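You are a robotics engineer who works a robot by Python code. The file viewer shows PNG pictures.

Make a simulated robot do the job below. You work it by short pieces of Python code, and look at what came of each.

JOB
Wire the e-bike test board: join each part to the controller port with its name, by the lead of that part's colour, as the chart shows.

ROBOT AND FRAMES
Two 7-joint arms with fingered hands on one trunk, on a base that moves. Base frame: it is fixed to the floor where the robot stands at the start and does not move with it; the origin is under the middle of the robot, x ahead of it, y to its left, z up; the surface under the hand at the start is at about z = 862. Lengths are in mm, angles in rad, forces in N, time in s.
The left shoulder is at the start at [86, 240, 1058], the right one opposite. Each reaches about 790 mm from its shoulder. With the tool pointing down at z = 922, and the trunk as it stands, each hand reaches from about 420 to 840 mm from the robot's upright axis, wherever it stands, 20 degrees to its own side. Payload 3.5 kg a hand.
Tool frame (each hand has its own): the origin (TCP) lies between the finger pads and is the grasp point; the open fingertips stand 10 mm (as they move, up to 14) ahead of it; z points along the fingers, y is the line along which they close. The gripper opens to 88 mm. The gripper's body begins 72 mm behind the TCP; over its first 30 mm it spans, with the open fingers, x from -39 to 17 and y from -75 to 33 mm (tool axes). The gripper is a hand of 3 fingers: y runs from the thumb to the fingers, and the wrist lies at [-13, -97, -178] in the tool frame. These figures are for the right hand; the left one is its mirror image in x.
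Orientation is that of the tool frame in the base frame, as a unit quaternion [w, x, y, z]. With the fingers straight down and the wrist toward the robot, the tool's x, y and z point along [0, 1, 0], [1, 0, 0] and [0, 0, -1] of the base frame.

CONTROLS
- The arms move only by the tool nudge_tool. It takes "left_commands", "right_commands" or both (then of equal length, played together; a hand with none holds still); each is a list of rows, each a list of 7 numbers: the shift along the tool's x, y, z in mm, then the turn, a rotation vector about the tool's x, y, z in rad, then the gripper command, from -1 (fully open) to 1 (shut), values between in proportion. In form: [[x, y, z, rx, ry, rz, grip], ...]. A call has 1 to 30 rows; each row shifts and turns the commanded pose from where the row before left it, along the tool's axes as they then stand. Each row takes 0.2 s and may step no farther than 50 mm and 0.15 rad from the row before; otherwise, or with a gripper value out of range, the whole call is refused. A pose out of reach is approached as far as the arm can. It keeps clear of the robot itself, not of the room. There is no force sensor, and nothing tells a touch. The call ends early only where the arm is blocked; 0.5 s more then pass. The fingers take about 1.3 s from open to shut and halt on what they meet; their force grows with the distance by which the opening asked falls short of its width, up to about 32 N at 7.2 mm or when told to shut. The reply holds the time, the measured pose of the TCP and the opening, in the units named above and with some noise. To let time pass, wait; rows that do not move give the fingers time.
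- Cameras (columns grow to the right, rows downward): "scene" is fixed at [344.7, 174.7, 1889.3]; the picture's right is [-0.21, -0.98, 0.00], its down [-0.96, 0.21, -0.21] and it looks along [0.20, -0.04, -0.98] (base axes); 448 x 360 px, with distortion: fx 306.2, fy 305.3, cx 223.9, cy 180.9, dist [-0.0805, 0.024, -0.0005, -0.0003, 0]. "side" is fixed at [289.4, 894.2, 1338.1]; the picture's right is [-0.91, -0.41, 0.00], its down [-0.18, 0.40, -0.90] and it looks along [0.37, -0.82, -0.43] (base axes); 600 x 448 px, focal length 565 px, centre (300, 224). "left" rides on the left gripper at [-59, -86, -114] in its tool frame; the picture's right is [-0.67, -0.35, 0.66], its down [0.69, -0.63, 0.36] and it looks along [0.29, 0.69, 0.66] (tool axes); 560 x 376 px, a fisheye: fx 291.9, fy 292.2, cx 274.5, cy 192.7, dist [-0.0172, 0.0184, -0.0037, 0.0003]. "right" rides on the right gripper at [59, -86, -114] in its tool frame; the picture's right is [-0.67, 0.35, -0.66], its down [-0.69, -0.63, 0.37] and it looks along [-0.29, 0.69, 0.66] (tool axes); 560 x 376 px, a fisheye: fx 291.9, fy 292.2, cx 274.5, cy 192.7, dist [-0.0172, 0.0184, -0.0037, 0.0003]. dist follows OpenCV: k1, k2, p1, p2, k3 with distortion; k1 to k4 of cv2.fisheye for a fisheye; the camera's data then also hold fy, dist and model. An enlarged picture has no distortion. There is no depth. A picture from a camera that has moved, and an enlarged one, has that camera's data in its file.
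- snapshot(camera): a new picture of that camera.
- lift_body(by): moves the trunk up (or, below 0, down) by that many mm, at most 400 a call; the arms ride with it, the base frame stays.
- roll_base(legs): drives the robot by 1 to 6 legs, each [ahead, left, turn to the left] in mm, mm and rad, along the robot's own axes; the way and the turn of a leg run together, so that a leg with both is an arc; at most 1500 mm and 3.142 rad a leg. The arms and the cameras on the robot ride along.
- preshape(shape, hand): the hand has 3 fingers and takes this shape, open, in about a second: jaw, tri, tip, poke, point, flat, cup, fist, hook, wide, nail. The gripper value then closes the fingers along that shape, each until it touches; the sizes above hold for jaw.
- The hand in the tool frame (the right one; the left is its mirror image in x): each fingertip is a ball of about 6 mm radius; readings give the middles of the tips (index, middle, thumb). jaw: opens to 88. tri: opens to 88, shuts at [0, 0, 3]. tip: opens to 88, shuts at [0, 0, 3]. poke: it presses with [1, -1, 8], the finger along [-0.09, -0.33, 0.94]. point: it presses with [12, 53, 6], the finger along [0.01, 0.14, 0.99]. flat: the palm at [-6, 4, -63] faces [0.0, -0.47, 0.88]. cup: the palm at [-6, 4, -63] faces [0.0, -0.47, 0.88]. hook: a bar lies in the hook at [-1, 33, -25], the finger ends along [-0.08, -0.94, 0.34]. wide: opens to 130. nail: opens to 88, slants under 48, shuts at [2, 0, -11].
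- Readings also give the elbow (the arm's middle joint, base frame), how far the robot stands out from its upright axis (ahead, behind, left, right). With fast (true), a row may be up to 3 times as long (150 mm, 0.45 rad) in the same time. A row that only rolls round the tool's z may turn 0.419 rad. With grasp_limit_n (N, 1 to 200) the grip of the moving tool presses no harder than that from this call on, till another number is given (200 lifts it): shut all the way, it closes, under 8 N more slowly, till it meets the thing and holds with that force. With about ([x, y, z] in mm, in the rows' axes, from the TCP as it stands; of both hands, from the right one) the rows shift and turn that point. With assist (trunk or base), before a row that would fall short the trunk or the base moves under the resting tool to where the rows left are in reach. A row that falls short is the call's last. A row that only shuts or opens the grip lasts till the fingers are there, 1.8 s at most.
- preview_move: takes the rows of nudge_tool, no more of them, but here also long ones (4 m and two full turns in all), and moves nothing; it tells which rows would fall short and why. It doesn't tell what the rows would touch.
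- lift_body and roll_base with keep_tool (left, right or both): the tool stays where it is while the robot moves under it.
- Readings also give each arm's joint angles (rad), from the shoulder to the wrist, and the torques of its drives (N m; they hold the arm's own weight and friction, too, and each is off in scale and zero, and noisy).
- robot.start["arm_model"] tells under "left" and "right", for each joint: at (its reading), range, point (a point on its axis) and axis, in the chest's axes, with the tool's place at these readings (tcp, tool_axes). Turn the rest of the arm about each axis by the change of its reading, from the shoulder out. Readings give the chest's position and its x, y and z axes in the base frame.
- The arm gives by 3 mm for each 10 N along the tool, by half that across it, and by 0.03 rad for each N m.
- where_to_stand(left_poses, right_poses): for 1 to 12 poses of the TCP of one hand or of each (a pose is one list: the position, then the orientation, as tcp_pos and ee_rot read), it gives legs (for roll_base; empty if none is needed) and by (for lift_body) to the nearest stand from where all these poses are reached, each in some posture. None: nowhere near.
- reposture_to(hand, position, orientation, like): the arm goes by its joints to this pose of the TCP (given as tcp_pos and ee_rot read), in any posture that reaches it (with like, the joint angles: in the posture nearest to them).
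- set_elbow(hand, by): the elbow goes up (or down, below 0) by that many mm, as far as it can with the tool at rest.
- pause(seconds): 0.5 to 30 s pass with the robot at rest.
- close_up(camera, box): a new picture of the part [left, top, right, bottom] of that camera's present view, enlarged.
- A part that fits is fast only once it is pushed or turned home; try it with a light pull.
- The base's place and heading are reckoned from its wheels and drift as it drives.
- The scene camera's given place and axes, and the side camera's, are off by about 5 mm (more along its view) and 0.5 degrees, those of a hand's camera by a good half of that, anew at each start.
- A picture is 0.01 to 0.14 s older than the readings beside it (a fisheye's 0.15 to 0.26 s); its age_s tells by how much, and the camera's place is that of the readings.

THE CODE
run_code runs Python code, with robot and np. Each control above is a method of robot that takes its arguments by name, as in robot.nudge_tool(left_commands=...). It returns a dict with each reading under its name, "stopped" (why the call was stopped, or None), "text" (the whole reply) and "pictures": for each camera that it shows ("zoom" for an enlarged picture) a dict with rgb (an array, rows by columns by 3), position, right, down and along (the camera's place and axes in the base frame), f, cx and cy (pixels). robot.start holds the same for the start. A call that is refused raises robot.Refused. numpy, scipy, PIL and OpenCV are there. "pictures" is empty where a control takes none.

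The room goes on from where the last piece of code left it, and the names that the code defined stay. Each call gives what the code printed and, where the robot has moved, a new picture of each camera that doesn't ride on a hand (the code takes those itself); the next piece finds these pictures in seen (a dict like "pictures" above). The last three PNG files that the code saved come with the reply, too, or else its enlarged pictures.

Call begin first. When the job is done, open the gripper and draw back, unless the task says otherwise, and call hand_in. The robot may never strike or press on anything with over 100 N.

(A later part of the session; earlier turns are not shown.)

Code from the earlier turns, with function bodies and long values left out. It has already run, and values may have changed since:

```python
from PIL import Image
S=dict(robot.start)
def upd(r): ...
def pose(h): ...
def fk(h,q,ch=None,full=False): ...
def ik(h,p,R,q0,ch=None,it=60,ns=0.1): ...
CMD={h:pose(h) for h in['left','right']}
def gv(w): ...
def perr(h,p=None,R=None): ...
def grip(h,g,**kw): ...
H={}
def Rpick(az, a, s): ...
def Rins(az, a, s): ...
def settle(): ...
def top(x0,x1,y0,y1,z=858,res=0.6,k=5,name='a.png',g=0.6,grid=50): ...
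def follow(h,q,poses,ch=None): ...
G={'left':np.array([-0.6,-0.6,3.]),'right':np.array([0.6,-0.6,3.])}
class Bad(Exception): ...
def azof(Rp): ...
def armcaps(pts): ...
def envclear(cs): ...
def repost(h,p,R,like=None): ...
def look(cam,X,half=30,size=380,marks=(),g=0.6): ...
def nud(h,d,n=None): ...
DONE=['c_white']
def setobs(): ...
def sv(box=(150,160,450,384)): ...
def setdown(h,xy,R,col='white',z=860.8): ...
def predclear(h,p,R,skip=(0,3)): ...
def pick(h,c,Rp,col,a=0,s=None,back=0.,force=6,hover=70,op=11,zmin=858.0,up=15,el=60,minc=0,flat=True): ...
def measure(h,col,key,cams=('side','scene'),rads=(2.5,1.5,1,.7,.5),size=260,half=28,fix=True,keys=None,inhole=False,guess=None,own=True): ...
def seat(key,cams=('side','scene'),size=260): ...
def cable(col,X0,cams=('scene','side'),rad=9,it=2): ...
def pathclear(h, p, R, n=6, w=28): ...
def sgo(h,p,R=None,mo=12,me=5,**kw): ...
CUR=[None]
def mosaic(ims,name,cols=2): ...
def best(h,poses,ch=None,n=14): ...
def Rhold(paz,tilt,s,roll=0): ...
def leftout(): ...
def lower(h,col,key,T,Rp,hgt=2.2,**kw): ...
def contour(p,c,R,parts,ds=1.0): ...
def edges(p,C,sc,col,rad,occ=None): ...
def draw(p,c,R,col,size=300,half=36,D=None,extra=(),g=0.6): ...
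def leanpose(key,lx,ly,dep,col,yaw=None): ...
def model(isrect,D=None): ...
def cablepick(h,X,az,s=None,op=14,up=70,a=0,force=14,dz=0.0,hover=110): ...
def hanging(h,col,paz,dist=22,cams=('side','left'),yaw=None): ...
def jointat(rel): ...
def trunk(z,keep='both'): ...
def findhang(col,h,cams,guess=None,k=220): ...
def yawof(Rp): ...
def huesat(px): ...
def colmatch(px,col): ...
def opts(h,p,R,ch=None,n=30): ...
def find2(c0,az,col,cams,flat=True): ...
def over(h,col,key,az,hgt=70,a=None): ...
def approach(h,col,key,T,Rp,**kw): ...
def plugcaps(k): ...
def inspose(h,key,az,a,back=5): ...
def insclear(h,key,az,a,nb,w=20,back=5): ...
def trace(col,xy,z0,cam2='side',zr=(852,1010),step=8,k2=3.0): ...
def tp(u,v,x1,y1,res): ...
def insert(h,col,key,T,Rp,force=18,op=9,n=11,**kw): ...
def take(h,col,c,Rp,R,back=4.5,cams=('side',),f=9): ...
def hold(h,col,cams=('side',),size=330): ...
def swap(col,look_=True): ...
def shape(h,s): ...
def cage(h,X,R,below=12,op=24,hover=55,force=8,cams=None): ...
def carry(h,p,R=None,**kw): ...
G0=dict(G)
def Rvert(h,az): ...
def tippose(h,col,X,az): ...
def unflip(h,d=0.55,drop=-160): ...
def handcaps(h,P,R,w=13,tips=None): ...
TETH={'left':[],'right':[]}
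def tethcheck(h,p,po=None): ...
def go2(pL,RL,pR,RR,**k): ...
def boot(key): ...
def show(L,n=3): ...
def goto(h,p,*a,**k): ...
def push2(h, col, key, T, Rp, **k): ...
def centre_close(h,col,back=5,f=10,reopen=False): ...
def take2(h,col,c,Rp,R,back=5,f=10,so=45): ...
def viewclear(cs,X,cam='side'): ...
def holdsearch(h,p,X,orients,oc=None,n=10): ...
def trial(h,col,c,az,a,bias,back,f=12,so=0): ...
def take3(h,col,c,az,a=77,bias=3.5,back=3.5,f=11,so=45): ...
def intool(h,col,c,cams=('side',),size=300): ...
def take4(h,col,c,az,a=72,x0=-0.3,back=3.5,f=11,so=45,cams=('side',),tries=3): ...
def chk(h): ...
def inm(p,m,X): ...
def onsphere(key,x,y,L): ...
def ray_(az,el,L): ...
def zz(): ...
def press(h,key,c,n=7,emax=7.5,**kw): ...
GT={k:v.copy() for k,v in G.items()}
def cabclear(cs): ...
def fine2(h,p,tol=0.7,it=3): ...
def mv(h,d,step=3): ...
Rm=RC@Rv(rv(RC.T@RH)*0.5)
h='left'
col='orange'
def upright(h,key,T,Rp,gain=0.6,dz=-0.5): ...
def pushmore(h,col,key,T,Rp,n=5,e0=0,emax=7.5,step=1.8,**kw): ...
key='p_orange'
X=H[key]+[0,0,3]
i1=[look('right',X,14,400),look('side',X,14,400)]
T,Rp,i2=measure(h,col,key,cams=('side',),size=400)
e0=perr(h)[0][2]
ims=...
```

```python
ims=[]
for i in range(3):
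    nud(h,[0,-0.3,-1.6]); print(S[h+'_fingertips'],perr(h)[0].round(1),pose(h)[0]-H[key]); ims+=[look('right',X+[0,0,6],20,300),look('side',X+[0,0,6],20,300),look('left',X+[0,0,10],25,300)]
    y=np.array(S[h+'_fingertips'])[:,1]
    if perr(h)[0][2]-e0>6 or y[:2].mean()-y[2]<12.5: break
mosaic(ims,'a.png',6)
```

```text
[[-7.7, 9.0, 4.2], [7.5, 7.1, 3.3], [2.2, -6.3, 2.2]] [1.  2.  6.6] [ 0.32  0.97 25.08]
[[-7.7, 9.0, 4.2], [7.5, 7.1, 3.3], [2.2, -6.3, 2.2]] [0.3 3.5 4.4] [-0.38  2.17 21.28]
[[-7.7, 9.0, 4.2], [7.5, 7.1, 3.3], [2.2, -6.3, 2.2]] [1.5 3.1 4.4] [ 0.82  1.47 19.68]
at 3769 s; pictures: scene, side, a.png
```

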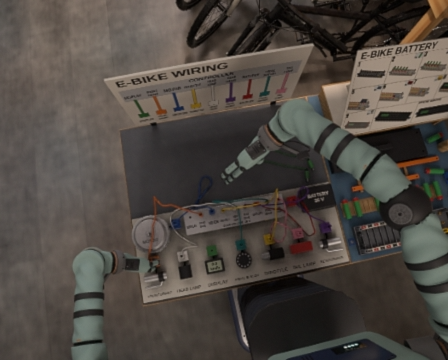

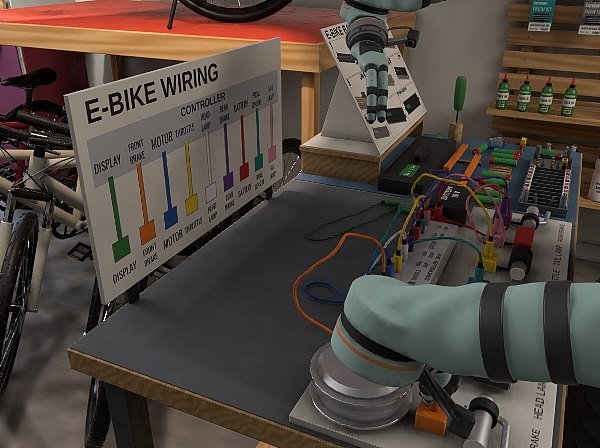

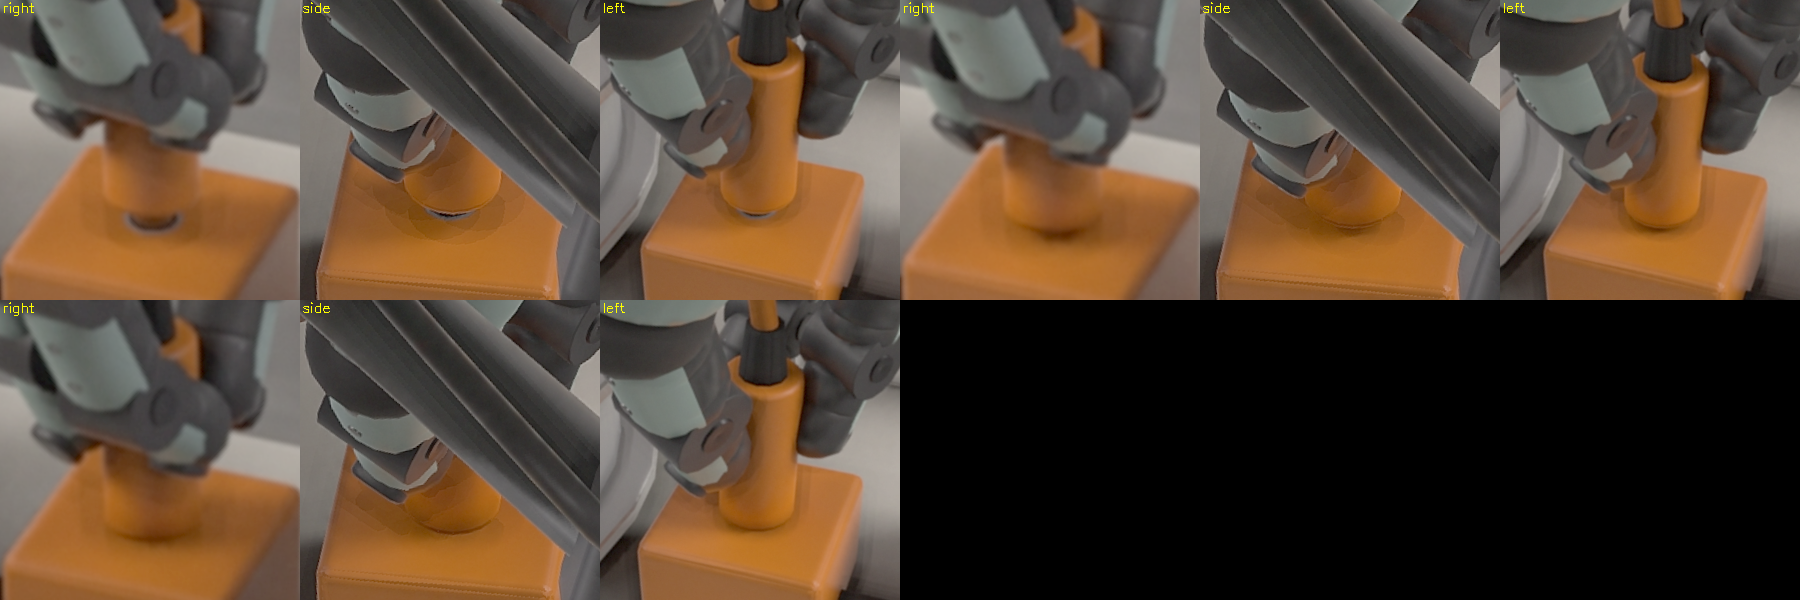

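```python
def v3(X): return [look('right',X+[0,0,6],20,300),look('side',X+[0,0,6],20,300),look('left',X+[0,0,10],25,300)]
nud(h,[0,0,-1.3]); print(perr(h)[0].round(1)); ims=v3(X)
nud(h,[0,0,perr(h)[0][2]-e0+2.0]); nud(h,[0,0,1.5]); print('pull',perr(h)[0].round(1),S[h+'_fingertips']); ims+=v3(X)
nud(h,[0,0,-4.0]); nud(h,[0,0,-3.5]); print(perr(h)[0].round(1)); ims+=v3(X); nud(h,[0,0,3.0])
mosaic(ims,'a.png',6)
```

```text
[-0.7  2.8  6.2]
pull [1.  2.5 0.3] [[-7.9, 8.7, 4.9], [7.4, 6.9, 3.5], [2.3, -8.2, 3.1]]
[1.9 2.1 4.1]
at 3782 s; pictures: scene, side, a.png
```

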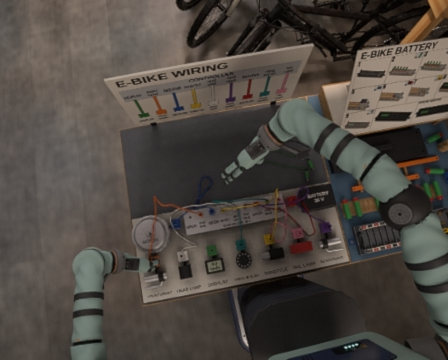

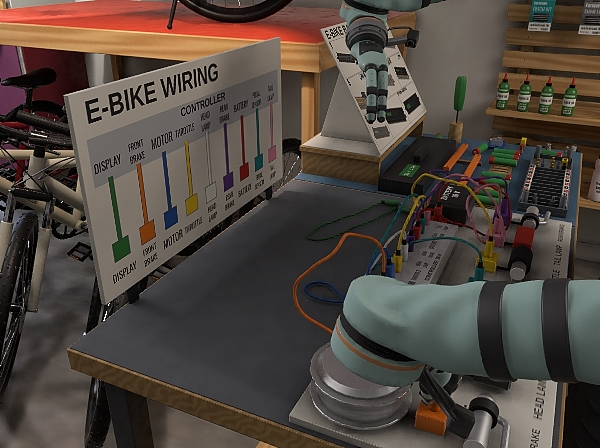

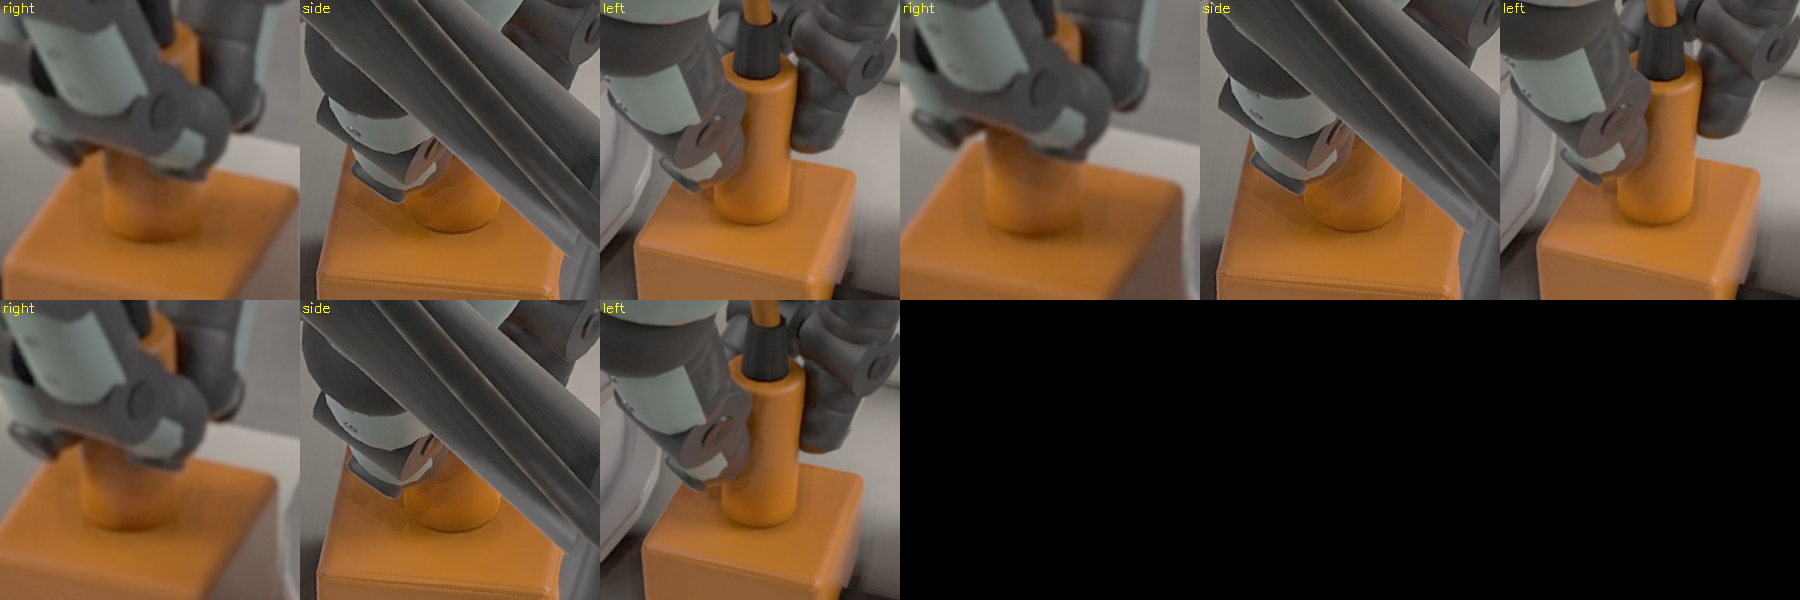

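```python
grip(h,gv(23)); settle(); RR=pose(h)[1]; TETH['left']=[]
goto(h,CMD[h][0]-22*RR[:,2]+[0,0,4],step=6,contact=True,quiet=True); goto(h,CMD[h][0]+[-25,8,30],step=8,quiet=True); goto(h,CMD[h][0]+[-5,20,80],step=12,quiet=True); settle()
DONE.append(key); setobs(); CUR[0]=None; print(pose(h)[0],S[h+'_joint angles'])
sgo(h,(400,470,1200),Rhold(30,0,1,-10)); sgo('right',(480,-120,1200),Rhold(150,0,1,-15)); settle()
mosaic(seat('p_orange')+seat('c_orange'),'b.png',4); top(250,760,-330,480,res=0.8,k=3,name='a.png')
```

```text
[ 311.4  438.9 1039. ] [0.026, 1.304, 0.058, 1.581, 2.852, -2.14, -1.096]
Traceback (most recent call last):
  File "code468", line 4, in <module>
    sgo(h,(400,470,1200),Rhold(30,0,1,-10)); sgo('right',(480,-120,1200),Rhold(150,0,1,-15)); settle()
    ~~~^^^^^^^^^^^^^^^^^^^^^^^^^^^^^^^^^^^^
  File "code78", line 15, in sgo
    goto(h,p,R,quiet=True,**kw); return dm,em
    ~~~~^^^^^^^^^^^^^^^^^^^^^^^
  File "code240", line 3, in goto
    try: return goto0(h,p,*a,**k)
                ~~~~~^^^^^^^^^^^^
  File "code20", line 11, in goto
    if not t.startswith('every row'): raise Bad(t)
                                      ^^^^^^^^^^^^
Bad: left hand would fall short: row 1 (row 1: joint 5 at its end (1 is at the shoulder); short by 22.0 mm and 0.087 rad; another posture of the arm reaches the last pose; with assist the robot looks for a place from which the rows are in reach)
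left fingertips at the last pose, as now bent (base frame): [[403.0, 452.0, 1201.0], [415.0, 459.0, 1201.0], [392.0, 485.0, 1195.0]]
at 3792 s; pictures: scene, side
```

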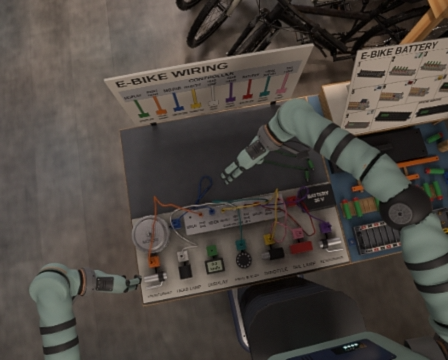

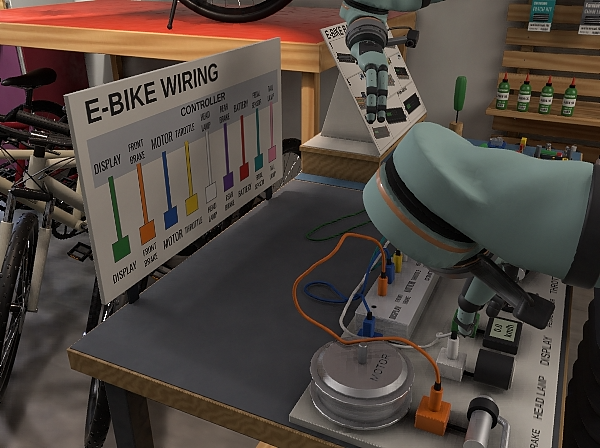

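```python
for R_ in [Rhold(60,0,1,-30),Rhold(70,15,1,-20),Rhold(80,10,1,-30)]:
    print([(round(o[0],2),round(o[1],1),o[2].round(2)) for o in follow(h,S[h+'_joint angles'],[(np.array([330,430,1080.]),R_),(np.array([420,420,1200.]),R_)])])
R_=Rhold(70,15,1,-20)
try:
    sgo(h,(330,430,1080),R_); sgo(h,(420,420,1200),R_)
except Bad as e: print(e)
print(S[h+'_joint angles'])
sgo('right',(480,-120,1200),Rhold(150,0,1,-15)); settle()
mosaic(seat('p_orange')+seat('c_orange'),'b.png',4); top(250,760,-330,480,res=0.8,k=3,name='a.png')
```

```text
[(np.float64(0.06), np.float64(0.0), array([-0.37,  0.75,  0.7 ,  2.08,  2.06, -1.29, -0.36])), (np.float64(0.45), np.float64(0.0), array([-0.02,  1.11,  0.57,  1.94,  2.04, -1.27, -0.03]))]
[(np.float64(0.11), np.float64(0.0), array([-0.43,  0.8 ,  0.64,  2.33,  1.51, -1.22, -0.05])), (np.float64(0.21), np.float64(0.0), array([-0.05,  1.26,  0.51,  2.14,  1.63, -1.3 ,  0.31]))]
[(np.float64(0.09), np.float64(0.0), array([-0.41,  0.57,  0.67,  2.37,  1.41, -1.15, -0.05])), (np.float64(0.15), np.float64(0.0), array([-0.02,  1.02,  0.57,  2.23,  1.43, -1.34,  0.44]))]
[-0.101, 1.312, 0.534, 2.145, 1.641, -1.246, 0.309]
p_orange shoulder-hole [-0.06  0.04  0.52] lean [ 1.6 -1.2] ['73/139', '17/107']
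c_orange shoulder-hole [-0.09  0.01 -0.11] lean [-0.4  0.2] ['96/138', '13/91']
at 3808 s; pictures: scene, side, b.png, a.png
```

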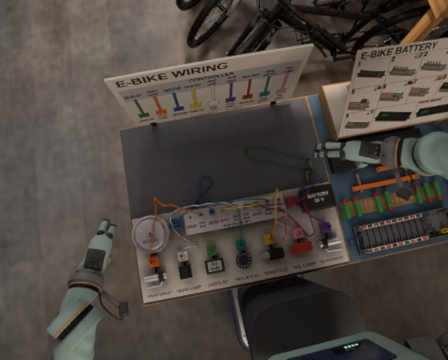

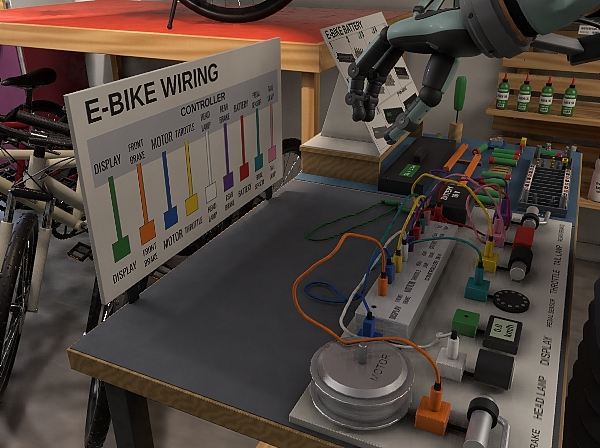

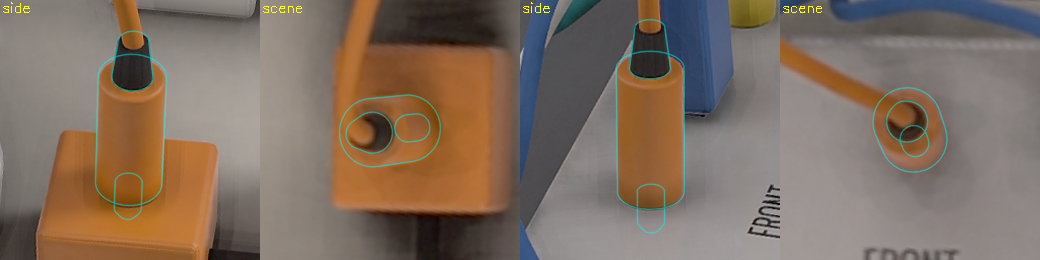

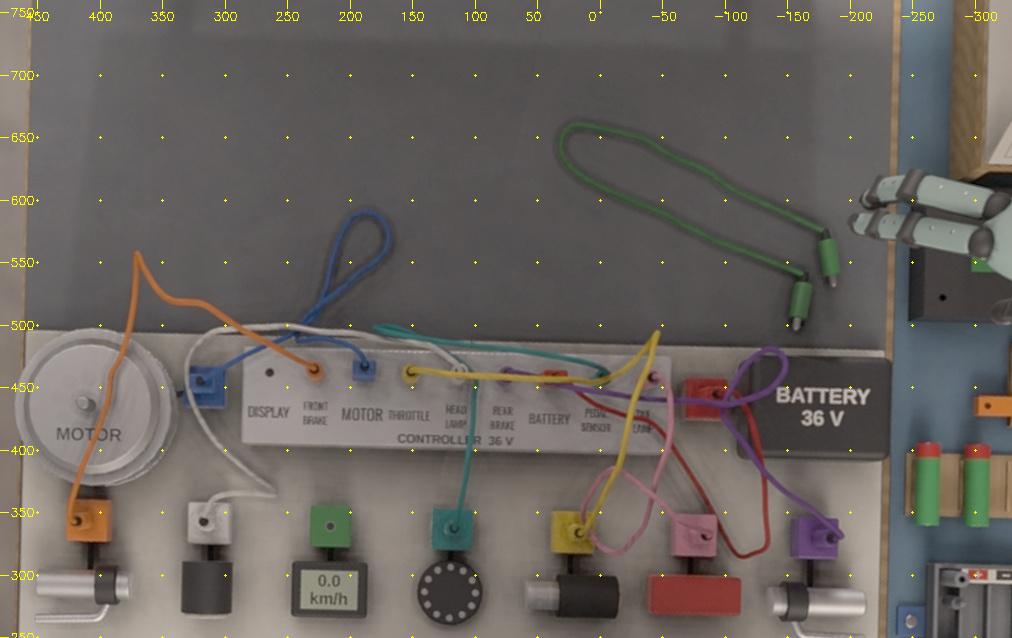

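```python
h='right'; col='green'; shape(h,'tip'); G[h]=np.array(G0[h]).copy(); print(G)
c,Rp,i1=find2((520,-160),175,col,('scene','side')); cF,RpF,i2=find2((548,-184),187,col,('scene','side')); mosaic(i1+i2,'a.png',4)
R=Rpick(azof(Rp),0,1)
for o in follow(h,S[h+'_joint angles'],[(c+[0,0,200],R),(c+[0,0,70],R),(c,R),(np.array([570,-190,1000.]),Rpick(240,0,1))]): print(round(o[0],2),round(o[1],1),o[2].round(2),o[3][3].round(0))
for az in (-30,-45,-60):
    R_=Rins(az+180,78,-1); p=H['c_green']+[0,0,20]; m,Q=best('left',[(p,R_)]); pts=fk('left',Q[0],None,True)[2]; print(az,m.round(2),Q.round(2),pts[3].round(0),round(envclear((handcaps('left',p,R_,26)+armcaps(pts))[6:]),1))
for az in (10,35,65):
    R_=Rins(az+180,78,-1); p=H['p_green']+[0,0,20]; m,Q=best('left',[(p,R_)]); pts=fk('left',Q[0],None,True)[2]; print(az,m.round(2),Q.round(2),pts[3].round(0),round(envclear((handcaps('left',p,R_,26)+armcaps(pts))[6:]),1))
```

```text
{'left': array([0.4, 0.8, 3. ]), 'right': array([ 0.6, -0.6,  3. ])}
found green [ 518.6 -160.9  857.1] az 170.1 pitch -0.1 roll -0.0 ['90/96', '47/91']
found green [ 548.9 -184.7  857.1] az -170.8 pitch -0.0 roll -0.0 ['55/97', '43/97']
0.04 0.0 [ 2.01  0.77 -2.52  1.42 -2.62 -0.8  -1.56] [ 301. -321. 1416.]
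0.06 0.0 [ 1.68  0.65 -2.46  1.24 -2.55 -0.69 -1.79] [ 329. -313. 1318.]
0.13 0.0 [ 1.49  0.55 -2.42  1.03 -2.53 -0.71 -1.84] [ 331. -302. 1252.]
0.09 57.0 [ 1.47  0.31 -2.44  0.12 -2.4  -2.3  -1.76] [ 334. -236. 1223.]
-30 [0.73] [[ 0.57  0.66 -0.29  1.29  2.14 -2.07 -1.17]] [ 200.  399. 1083.] -5.1
-45 [0.59] [[ 0.67  0.64 -0.36  1.16  2.26 -2.27 -1.29]] [ 224.  387. 1096.] 1.8
-60 [0.47] [[ 0.78  0.66 -0.53  1.05  2.39 -2.38 -1.45]] [ 247.  381. 1118.] 7.4
10 [0.42] [[-0.02  0.18  0.11  2.09  1.53 -2.1  -0.57]] [ 31. 296. 975.] 12.2
35 [0.3] [[-0.13  0.18  0.01  2.21  1.13 -1.79 -0.32]] [ -3. 293. 975.] 12.2
65 [0.22] [[-0.16  0.28 -0.22  2.29  0.63 -1.63  0.31]] [-15. 317. 981.] 12.2
at 3811 s; pictures: scene, side, a.png
```

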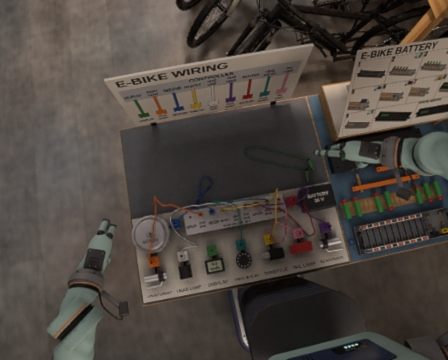

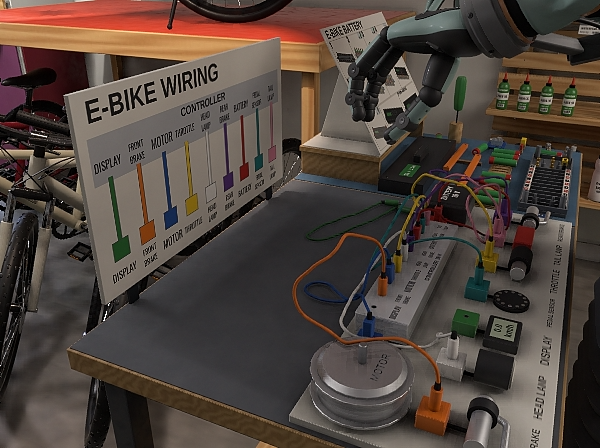

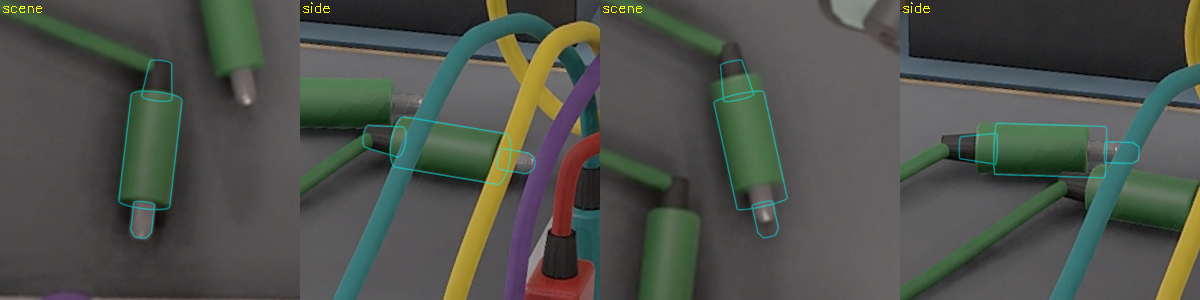

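```python
trunk(1225)
m,Q=best(h,[(c+[0,0,250],R),(c+[0,0,70],R),(c,R),(np.array([590,-180,1000.]),R)]); print(m.round(2),Q.round(2))
for o in follow(h,Q[0],[(c+[0,0,200],R),(c+[0,0,70],R),(c,R),(np.array([590,-180,1000.]),R)]): print(round(o[0],2),round(o[1],1),o[2].round(2),o[3][3].round(0))
print(S[h+'_joint angles'],pose(h)[0])
```

```text
trunk z 1226.3
[1.01 1.1  1.2  0.97] [[ 1.65  1.13 -1.5   1.51 -1.17  1.17  1.96]
 [ 1.26  0.96 -1.43  1.41 -1.3   0.93  1.9 ]
 [ 1.1   0.84 -1.33  1.26 -1.38  0.92  1.81]
 [ 1.5   0.85 -1.57  1.01 -1.05  1.19  1.59]]
1.0 0.0 [ 1.56  1.1  -1.51  1.52 -1.19  1.07  1.96] [ 283. -422. 1284.]
1.0 0.0 [ 1.32  0.97 -1.52  1.41 -1.2   0.88  1.87] [ 294. -410. 1211.]
1.05 0.0 [ 1.19  0.85 -1.5   1.26 -1.19  0.83  1.77] [ 296. -393. 1165.]
0.97 0.0 [ 1.44  0.85 -1.46  1.01 -1.18  1.23  1.62] [ 319. -370. 1232.]
[2.574, 1.11, -2.562, 1.897, -2.681, -0.471, -1.265] [ 481.  -123.1 1200.8]
at 3812 s; pictures: scene, side
```

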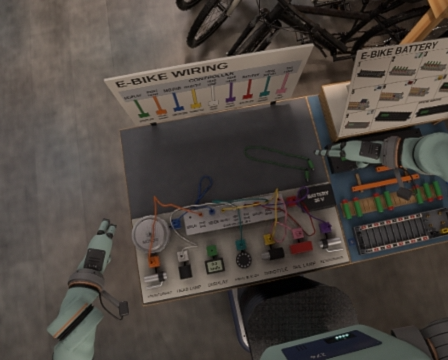

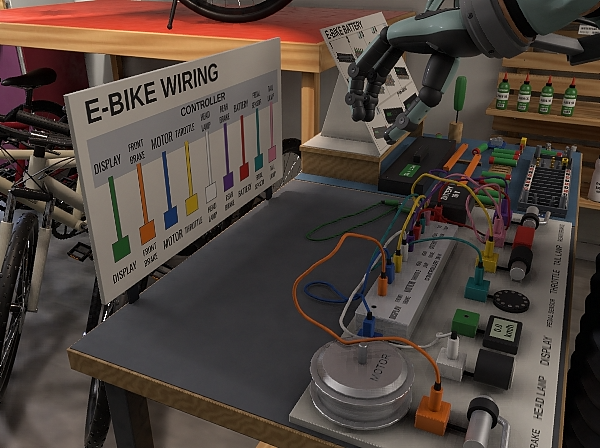

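```python
P1=np.array([450,-100,1210.]); q,e,m,pts=ik(h,P1,R,Q[0]); print(q.round(2),e,m); repost(h,P1,R,q)
grip(h,gv(22)); print(sgo(h,c+[0,0,220],R)); print(predclear(h,c,R)); print(sgo(h,c+[0,0,70],R),S[h+'_joint angles']); settle()
mosaic([look('right',c,60,400),look('side',c+[0,0,60],120,400),look('scene',c,120,400)],'a.png',3)
```

```text
[ 1.89  1.18 -1.45  1.74 -1.19  1.21  2.28] 0.022217501034879066 0.7181090917238131
right repost [ 449.5  -99.4 1209.8] [1.897, 1.183, -1.449, 1.751, -1.196, 1.22, 2.288] [257.4, -416.5, 1368.1]
(364.4, 60.0)
([(29.3, 'fore', 'poster'), (31.8, 'm', 'board'), (32.2, 'palm', 'batt')], 1.04, 0.0)
(365.9, 29.3) [1.328, 0.977, -1.524, 1.426, -1.199, 0.876, 1.881]
at 3822 s; pictures: scene, side, a.png
```

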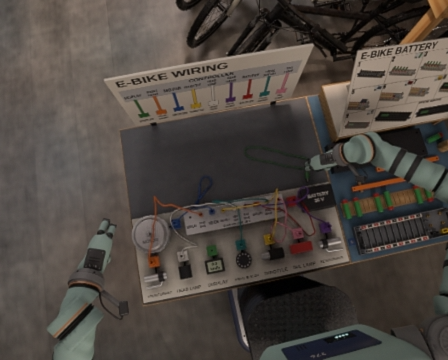

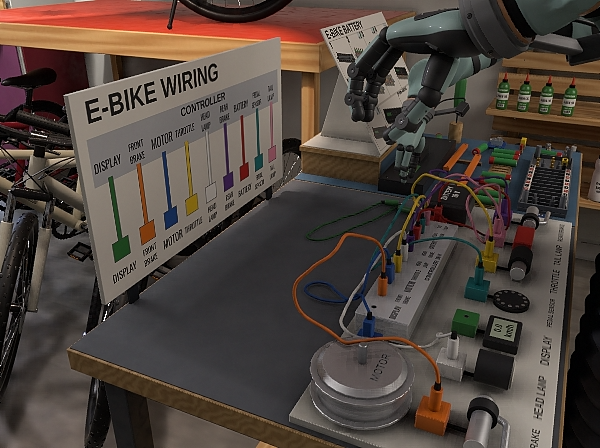

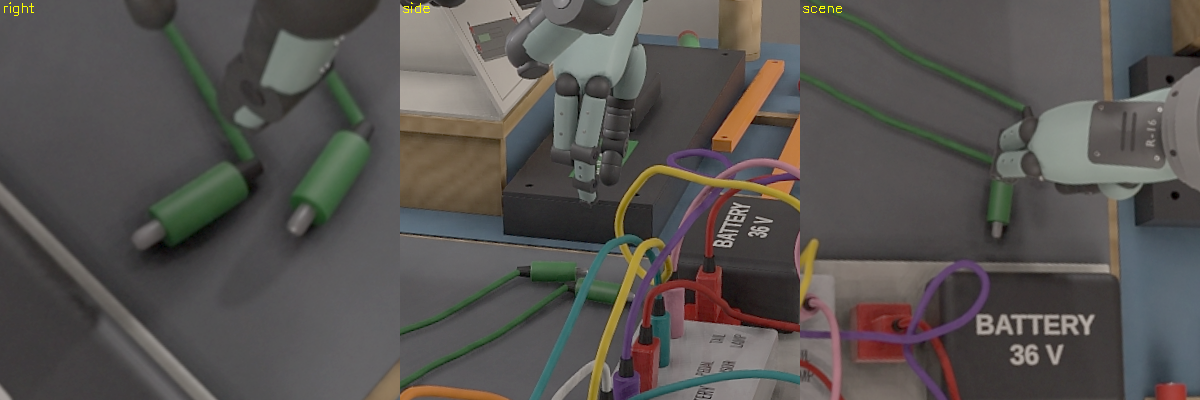

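```python
ims=pick(h,c,Rp,col,0,1,back=1,force=7,op=9,el=0,up=18,hover=60); mosaic(ims,'c.png',2)
if S[h+'_grip_width']>5:
    carry(h,(535,-165,930),R,step=10); carry(h,(580,-175,1000),R,step=10); settle(); print(S[h+'_grip_width'])
top(450,760,-300,150,res=0.6,k=4,name='a.png')
Image.fromarray(sv((270,100,470,260))).save('b.png')
```

```text
([(27.7, 'fore', 'poster'), (30.7, 'wr2', 'poster'), (33.5, 'wrist', 'poster')], 1.05, 0.0) [293.3, -409.9, 1208.6]
([(27.8, 'fore', 'poster'), (30.8, 'wr2', 'poster'), (33.5, 'wrist', 'poster')], 1.05, 0.0) [298.2, -400.9, 1177.1]
refit [-2.2 -1.4  0. ] 169.9 ['78/94']
down: off [-2.8  1.2  0.7] cmd [-1.5  0.3 -0.5] tips z [858.6 859.8]
w 11.6 9.9
in tool [-0.1 -0.8  6.2] a=7.1 side=4.3 tip [22.   0.9  9. ] ['49/94'] w 9.9 | world dir [-0.96  0.24 -0.12]
Traceback (most recent call last):
  File "code473", line 3, in <module>
    carry(h,(535,-165,930),R,step=10); carry(h,(580,-175,1000),R,step=10); settle(); print(S[h+'_grip_width'])
                                       ~~~~~^^^^^^^^^^^^^^^^^^^^^^^^^^^^^
  File "code196", line 2, in carry
    w=S[h+'_grip_width']; r=sgo(h,p,R,**kw)
                            ~~~^^^^^^^^^^^^
  File "code78", line 14, in sgo
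    if dm<mo or em<me: raise Bad('path too near: other arm %s room %s'%(dm,em))
                       ^^^^^^^^^^^^^^^^^^^^^^^^^^^^^^^^^^^^^^^^^^^^^^^^^^^^^^^^
Bad: path too near: other arm 366.4 room -23.0
at 3836 s; pictures: scene, side, c.png
```

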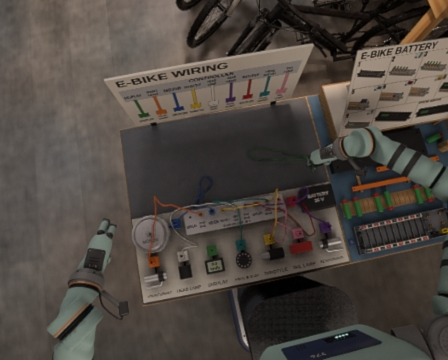

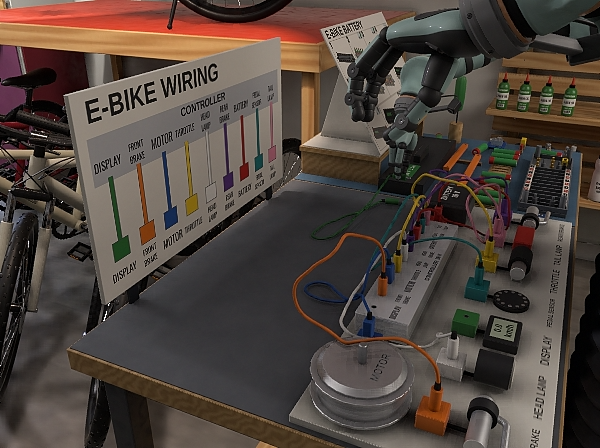

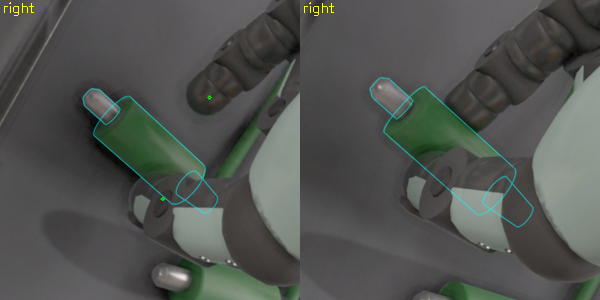

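```python
print(S[h+'_grip_width']); print(carry(h,(538,-160,1005),R,step=10)); settle(); print(S[h+'_grip_width'])
top(450,760,-300,150,res=0.6,k=4,name='a.png')
Image.fromarray(sv((270,100,470,260))).save('b.png')
```

```text
9.6
(366.4, 11.4)
10.6
at 3838 s; pictures: scene, side, a.png, b.png
```

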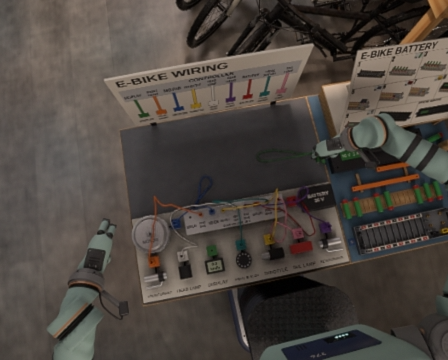

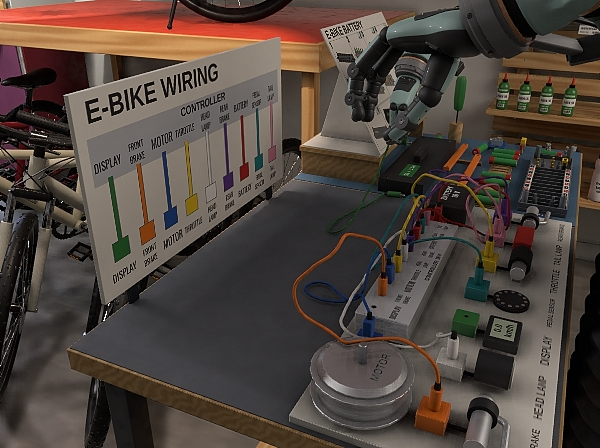

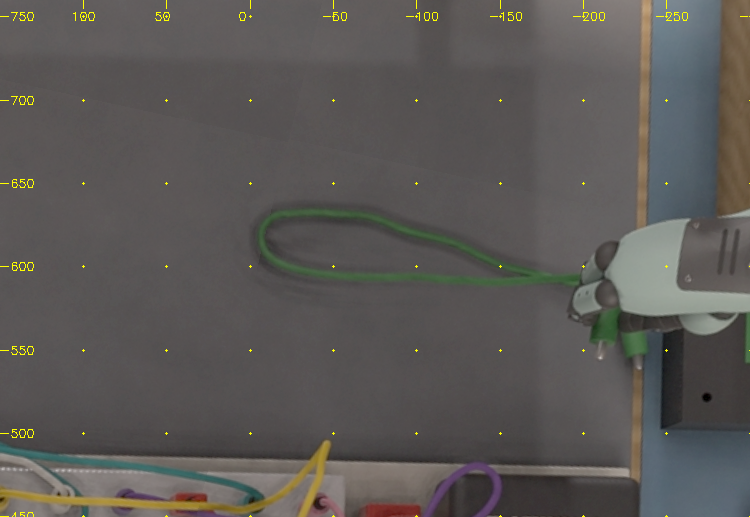

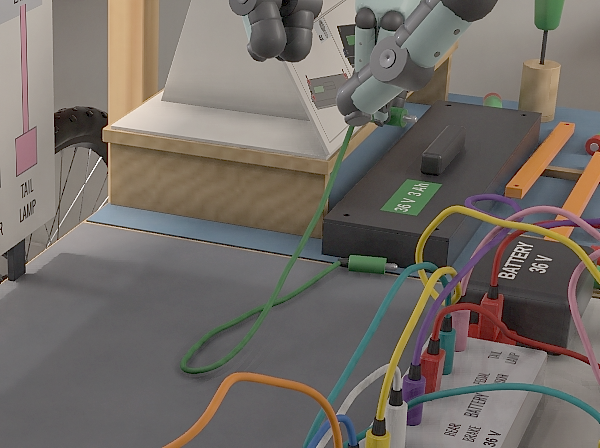

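```python
xy=[tp(u,v,760,150,0.6) for u,v in [(560,280),(500,282),(450,280),(400,277),(340,276),(295,271),(270,260)]]
L,im=trace('green',xy,858,zr=(852,1000),k2=4,step=6); Image.fromarray(im).save('a.png')
Xb=pose('right')[0]+[24,-4,-5]
s=np.r_[0,np.cumsum(np.linalg.norm(np.diff(L,axis=0),axis=1))]+np.linalg.norm(L[0]-Xb)
for i in range(0,len(L),2): print(i,L[i].round(0),round(s[i]))
XC=L[np.argmin(abs(s-140))]; RL=Rhold(-90,25,-1,-5); tg=XC+RL[:,2]*16-RL@G['left']
way=[(np.array([500,200,1150.]),RL),(np.array([560,30,1070.]),RL),(tg-RL[:,2]*55,RL),(tg,RL)]
for o in follow('left',S['left_joint angles'],way): print(round(o[0],2),round(o[1],1),o[2].round(2),o[3][3].round(0))
print(XC)
```

```text
0 [ 593. -187.  854.] 153
2 [ 592. -174.  857.] 166
4 [ 591. -161.  860.] 180
6 [ 589. -148.  864.] 194
8 [ 589. -135.  867.] 207
10 [ 589. -122.  870.] 220
12 [ 589. -109.  872.] 233
14 [589. -96. 876.] 247
16 [588. -84. 880.] 260
18 [588. -71. 884.] 274
20 [587. -58. 888.] 287
22 [586. -45. 892.] 300
24 [587. -33. 895.] 313
26 [588. -21. 897.] 325
28 [592. -10. 897.] 337
0.36 0.0 [ 0.97  1.27 -0.56  2.06  1.59 -1.36  1.55] [ 210.  491. 1211.]
0.48 0.0 [ 1.15  0.69 -0.86  1.75  1.16 -1.43  1.77] [ 312.  356. 1149.]
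0.32 0.0 [ 1.23 -0.09 -1.1   0.69  0.65 -0.85  1.68] [ 298.  128. 1105.]
0.14 34.5 [ 1.35 -0.22 -1.8   0.4   0.98 -0.53  1.91] [ 282.   88. 1114.]
[ 592.96 -187.4   854.  ]
at 3838 s; pictures: a.png
```

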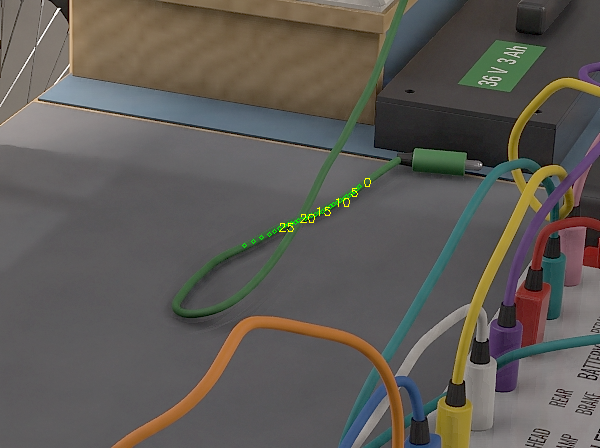

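```python
XC=np.array([582,-68,903.]); tg=XC+RL[:,2]*16-RL@G['left']; way=way[:2]+[(tg-RL[:,2]*60,RL)]
grip('left',gv(46))
for p,R_ in way: print(sgo('left',p,R_),S['left_joint angles'])
settle(); print(S['right_grip_width'])
X,d,ims=cable('green',XC,('scene','side'),rad=8); X2,d2,i2=cable('green',X,('left','side'),rad=8); mosaic(ims+i2+[look('side',XC,110,300)],'a.png',5)
```

```text
(317.4, 196.6) [0.951, 1.262, -0.541, 2.068, 1.588, -1.37, 1.553]
(144.1, 157.9) [1.136, 0.689, -0.846, 1.766, 1.161, -1.445, 1.77]
(59.3, 70.1) [1.045, 0.38, -0.981, 1.422, 0.789, -1.185, 1.719]
8.8
cable [584.4 -75.3 896.4] [-0.09 -0.84  0.53] cond [1.41 0.12]
cable [583.2 -74.1 899.1] [-0.09 -0.84  0.53] cond [1.41 0.13]
at 3847 s; pictures: scene, side, a.png
```

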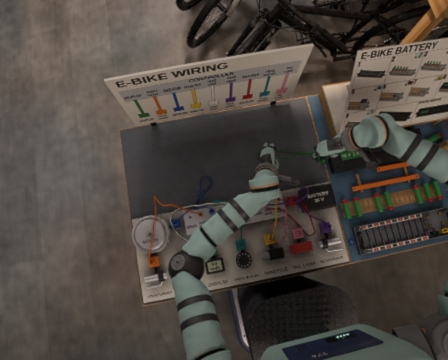

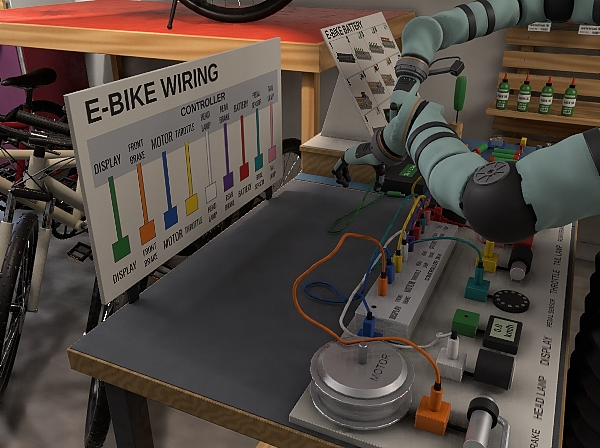

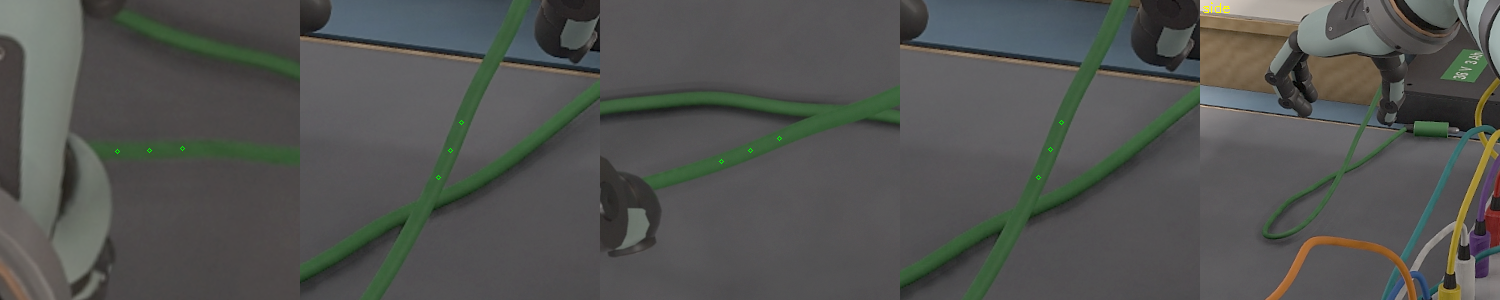

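```python
X=(X+X2)/2; tg=X+RL[:,2]*18-RL@G['left']; print(pathclear('left',tg,RL)); goto('left',tg,RL,step=12,quiet=True); settle()
i1=[look('left',X,40,300),look('side',X,40,300)]; print(S['right_grip_width'])
X2,d,ims=cable('green',X,('left','side'),rad=7); P,RR=pose('left'); ct=RR.T@(X2-P); dt=RR.T@d; q=ct-dt*ct[0]/dt[0]; print('cable in tool at x=0',q.round(1))
if q[2]<-7 and abs(q[1])<15:
    grip('left',1,grasp_limit_n=8); upd(robot.pause(seconds=0.8)); print('w',S['left_grip_width'],S['right_grip_width'])
mosaic(i1+[look('left',X,40,300),look('side',X,40,300)],'a.png',4)
```

```text
(41.6, 22.3)
9.4
cable [582.7 -73.5 898.4] [-0.21 -0.57  0.8 ] cond [1.34 0.44]
cable in tool at x=0 [ -0.   -1.6 -14. ]
w 0.1 9.4
at 3852 s; pictures: scene, side, a.png
```

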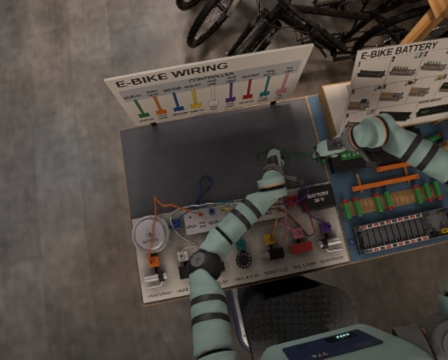

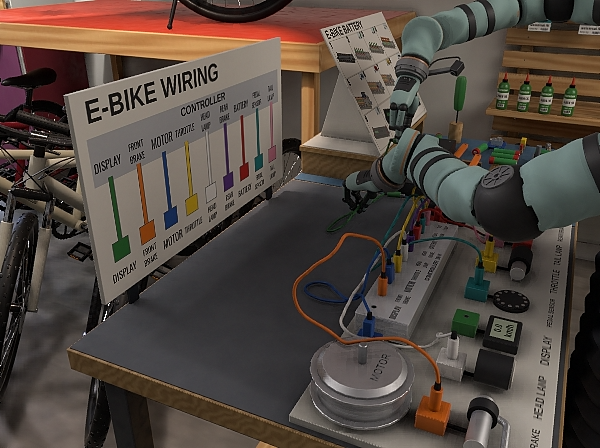

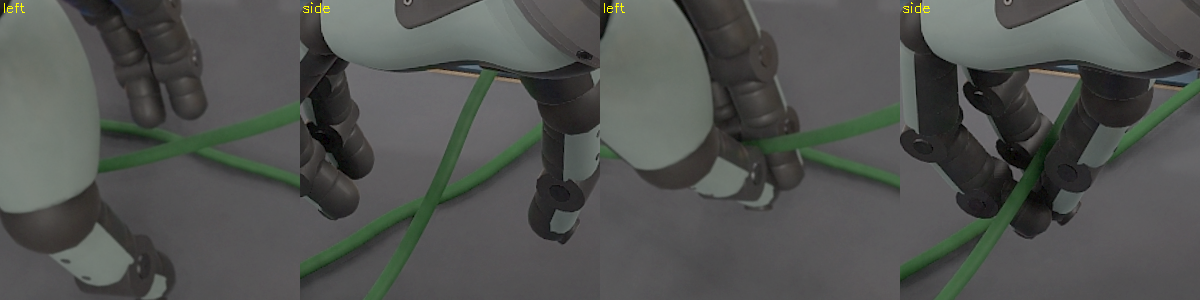

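```python
h='right'; Rr=CMD[h][1]
print(pathclear(h,(524,-178,865),Rr),predclear(h,np.array([524,-178,860.]),Rr))
sgo(h,(524,-178,900),Rr,step=15); print(S[h+'_grip_width'])
setdown(h,(524,-178),Rr,col='green',z=861.5)
sgo(h,(520,-178,1040),Rr); sgo(h,(470,-200,1130),Rr); settle(); i1=sv((270,100,470,260))
shape('right','tri'); G['right']=GT['right'].copy()
h='left'
print(sgo(h,(590,-75,1000),Rhold(90,-15,1,5),step=15),S[h+'_joint angles'])
print(sgo(h,(590,-50,1110),Rhold(70,-10,1,0),step=15),S[h+'_joint angles']); settle()
mosaic([i1,sv((220,60,470,260))],'b.png',2)
```

```text
(33.0, 12.5) ([(22.1, 'fore', 'poster'), (24.0, 'wr2', 'poster'), (26.7, 'wrist', 'poster')], 1.06, 0.0)
9.2
set [ 525. -177.  863.]
(23.2, 41.4) [1.306, 0.246, -0.93, 1.147, 1.18, -1.464, 1.557]
(26.5, 155.7) [1.429, 0.389, -0.831, 1.253, 1.433, -1.552, 1.197]
at 3870 s; pictures: scene, side, b.png
```

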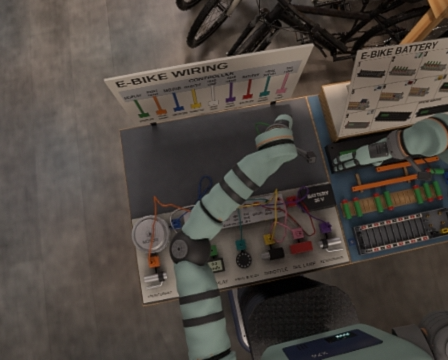

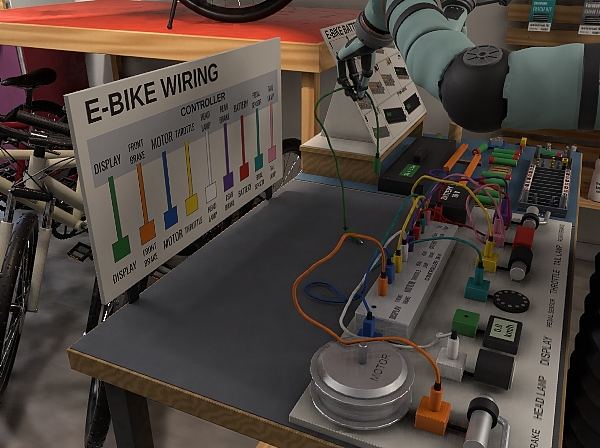

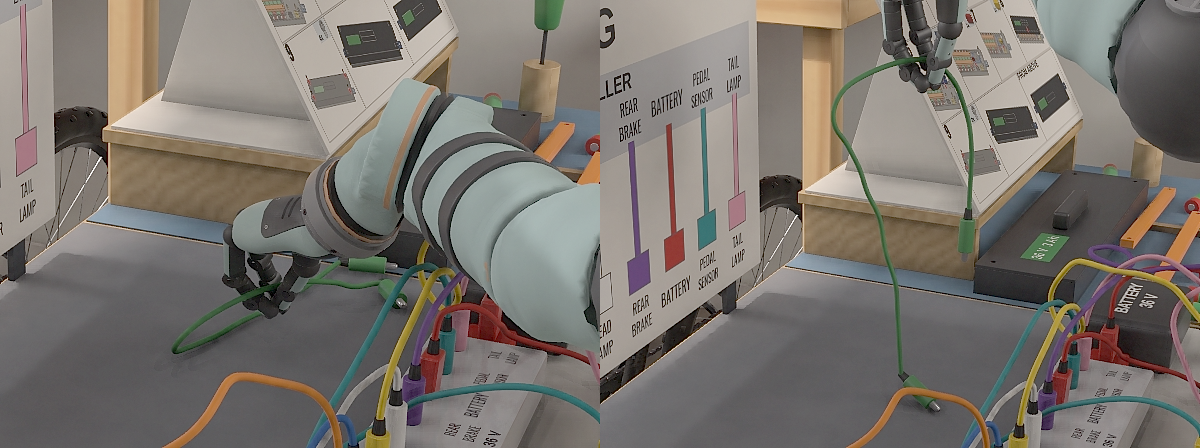

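```python
R2=Rhold(10,0,1,-10)
print(sgo('left',(580,0,1200),Rhold(45,0,1,-5),step=10)); print(sgo('left',(562,90,1230),R2,step=8),S['left_joint angles'])
XC=np.array([592,88,1070.]); RC=Rins(270,22,-1); tg=XC+RC[:,2]*16-RC@G['right']
way=[(np.array([540,-120,1120.]),Rins(270,55,-1)),(tg-RC[:,2]*60,RC),(tg,RC),(np.array([600,75,1150.]),Rm),(np.array([592,70,1235.]),Rhold(175,0,1,-60))]
print(S['right_joint angles'])
for o in follow('right',S['right_joint angles'],way): print(round(o[0],2),round(o[1],1),o[2].round(2),o[3][3].round(0))
upd(robot.pause(seconds=4))
top(450,780,-150,300,z=1060,res=0.7,k=3,name='a.png'); Image.fromarray(sv((150,0,450,280))).save('b.png')
```

```text
(104.2, 159.5)
(159.6, 189.7) [1.414, 0.658, -0.456, 1.168, 2.279, -1.899, -0.01]
[1.641, 1.347, -1.435, 1.738, -1.196, 1.211, 1.988]
0.0 8.1 [ 2.3   1.   -2.47  1.87  0.52 -0.04  2.64] [ 255. -361. 1433.]
0.33 0.0 [ 1.34  0.74 -1.33  1.51  0.7  -0.23  2.23] [ 327. -353. 1194.]
0.83 0.0 [ 1.26  0.54 -1.22  1.38  0.71 -0.32  2.13] [ 333. -305. 1154.]
0.97 0.0 [ 1.39  0.64 -1.29  1.27  0.37  0.29  1.64] [ 338. -322. 1199.]
0.94 0.0 [ 1.55  0.59 -1.28  0.97 -0.05  0.93  1.19] [ 348. -293. 1243.]
at 3886 s; pictures: scene, side, a.png, b.png
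```

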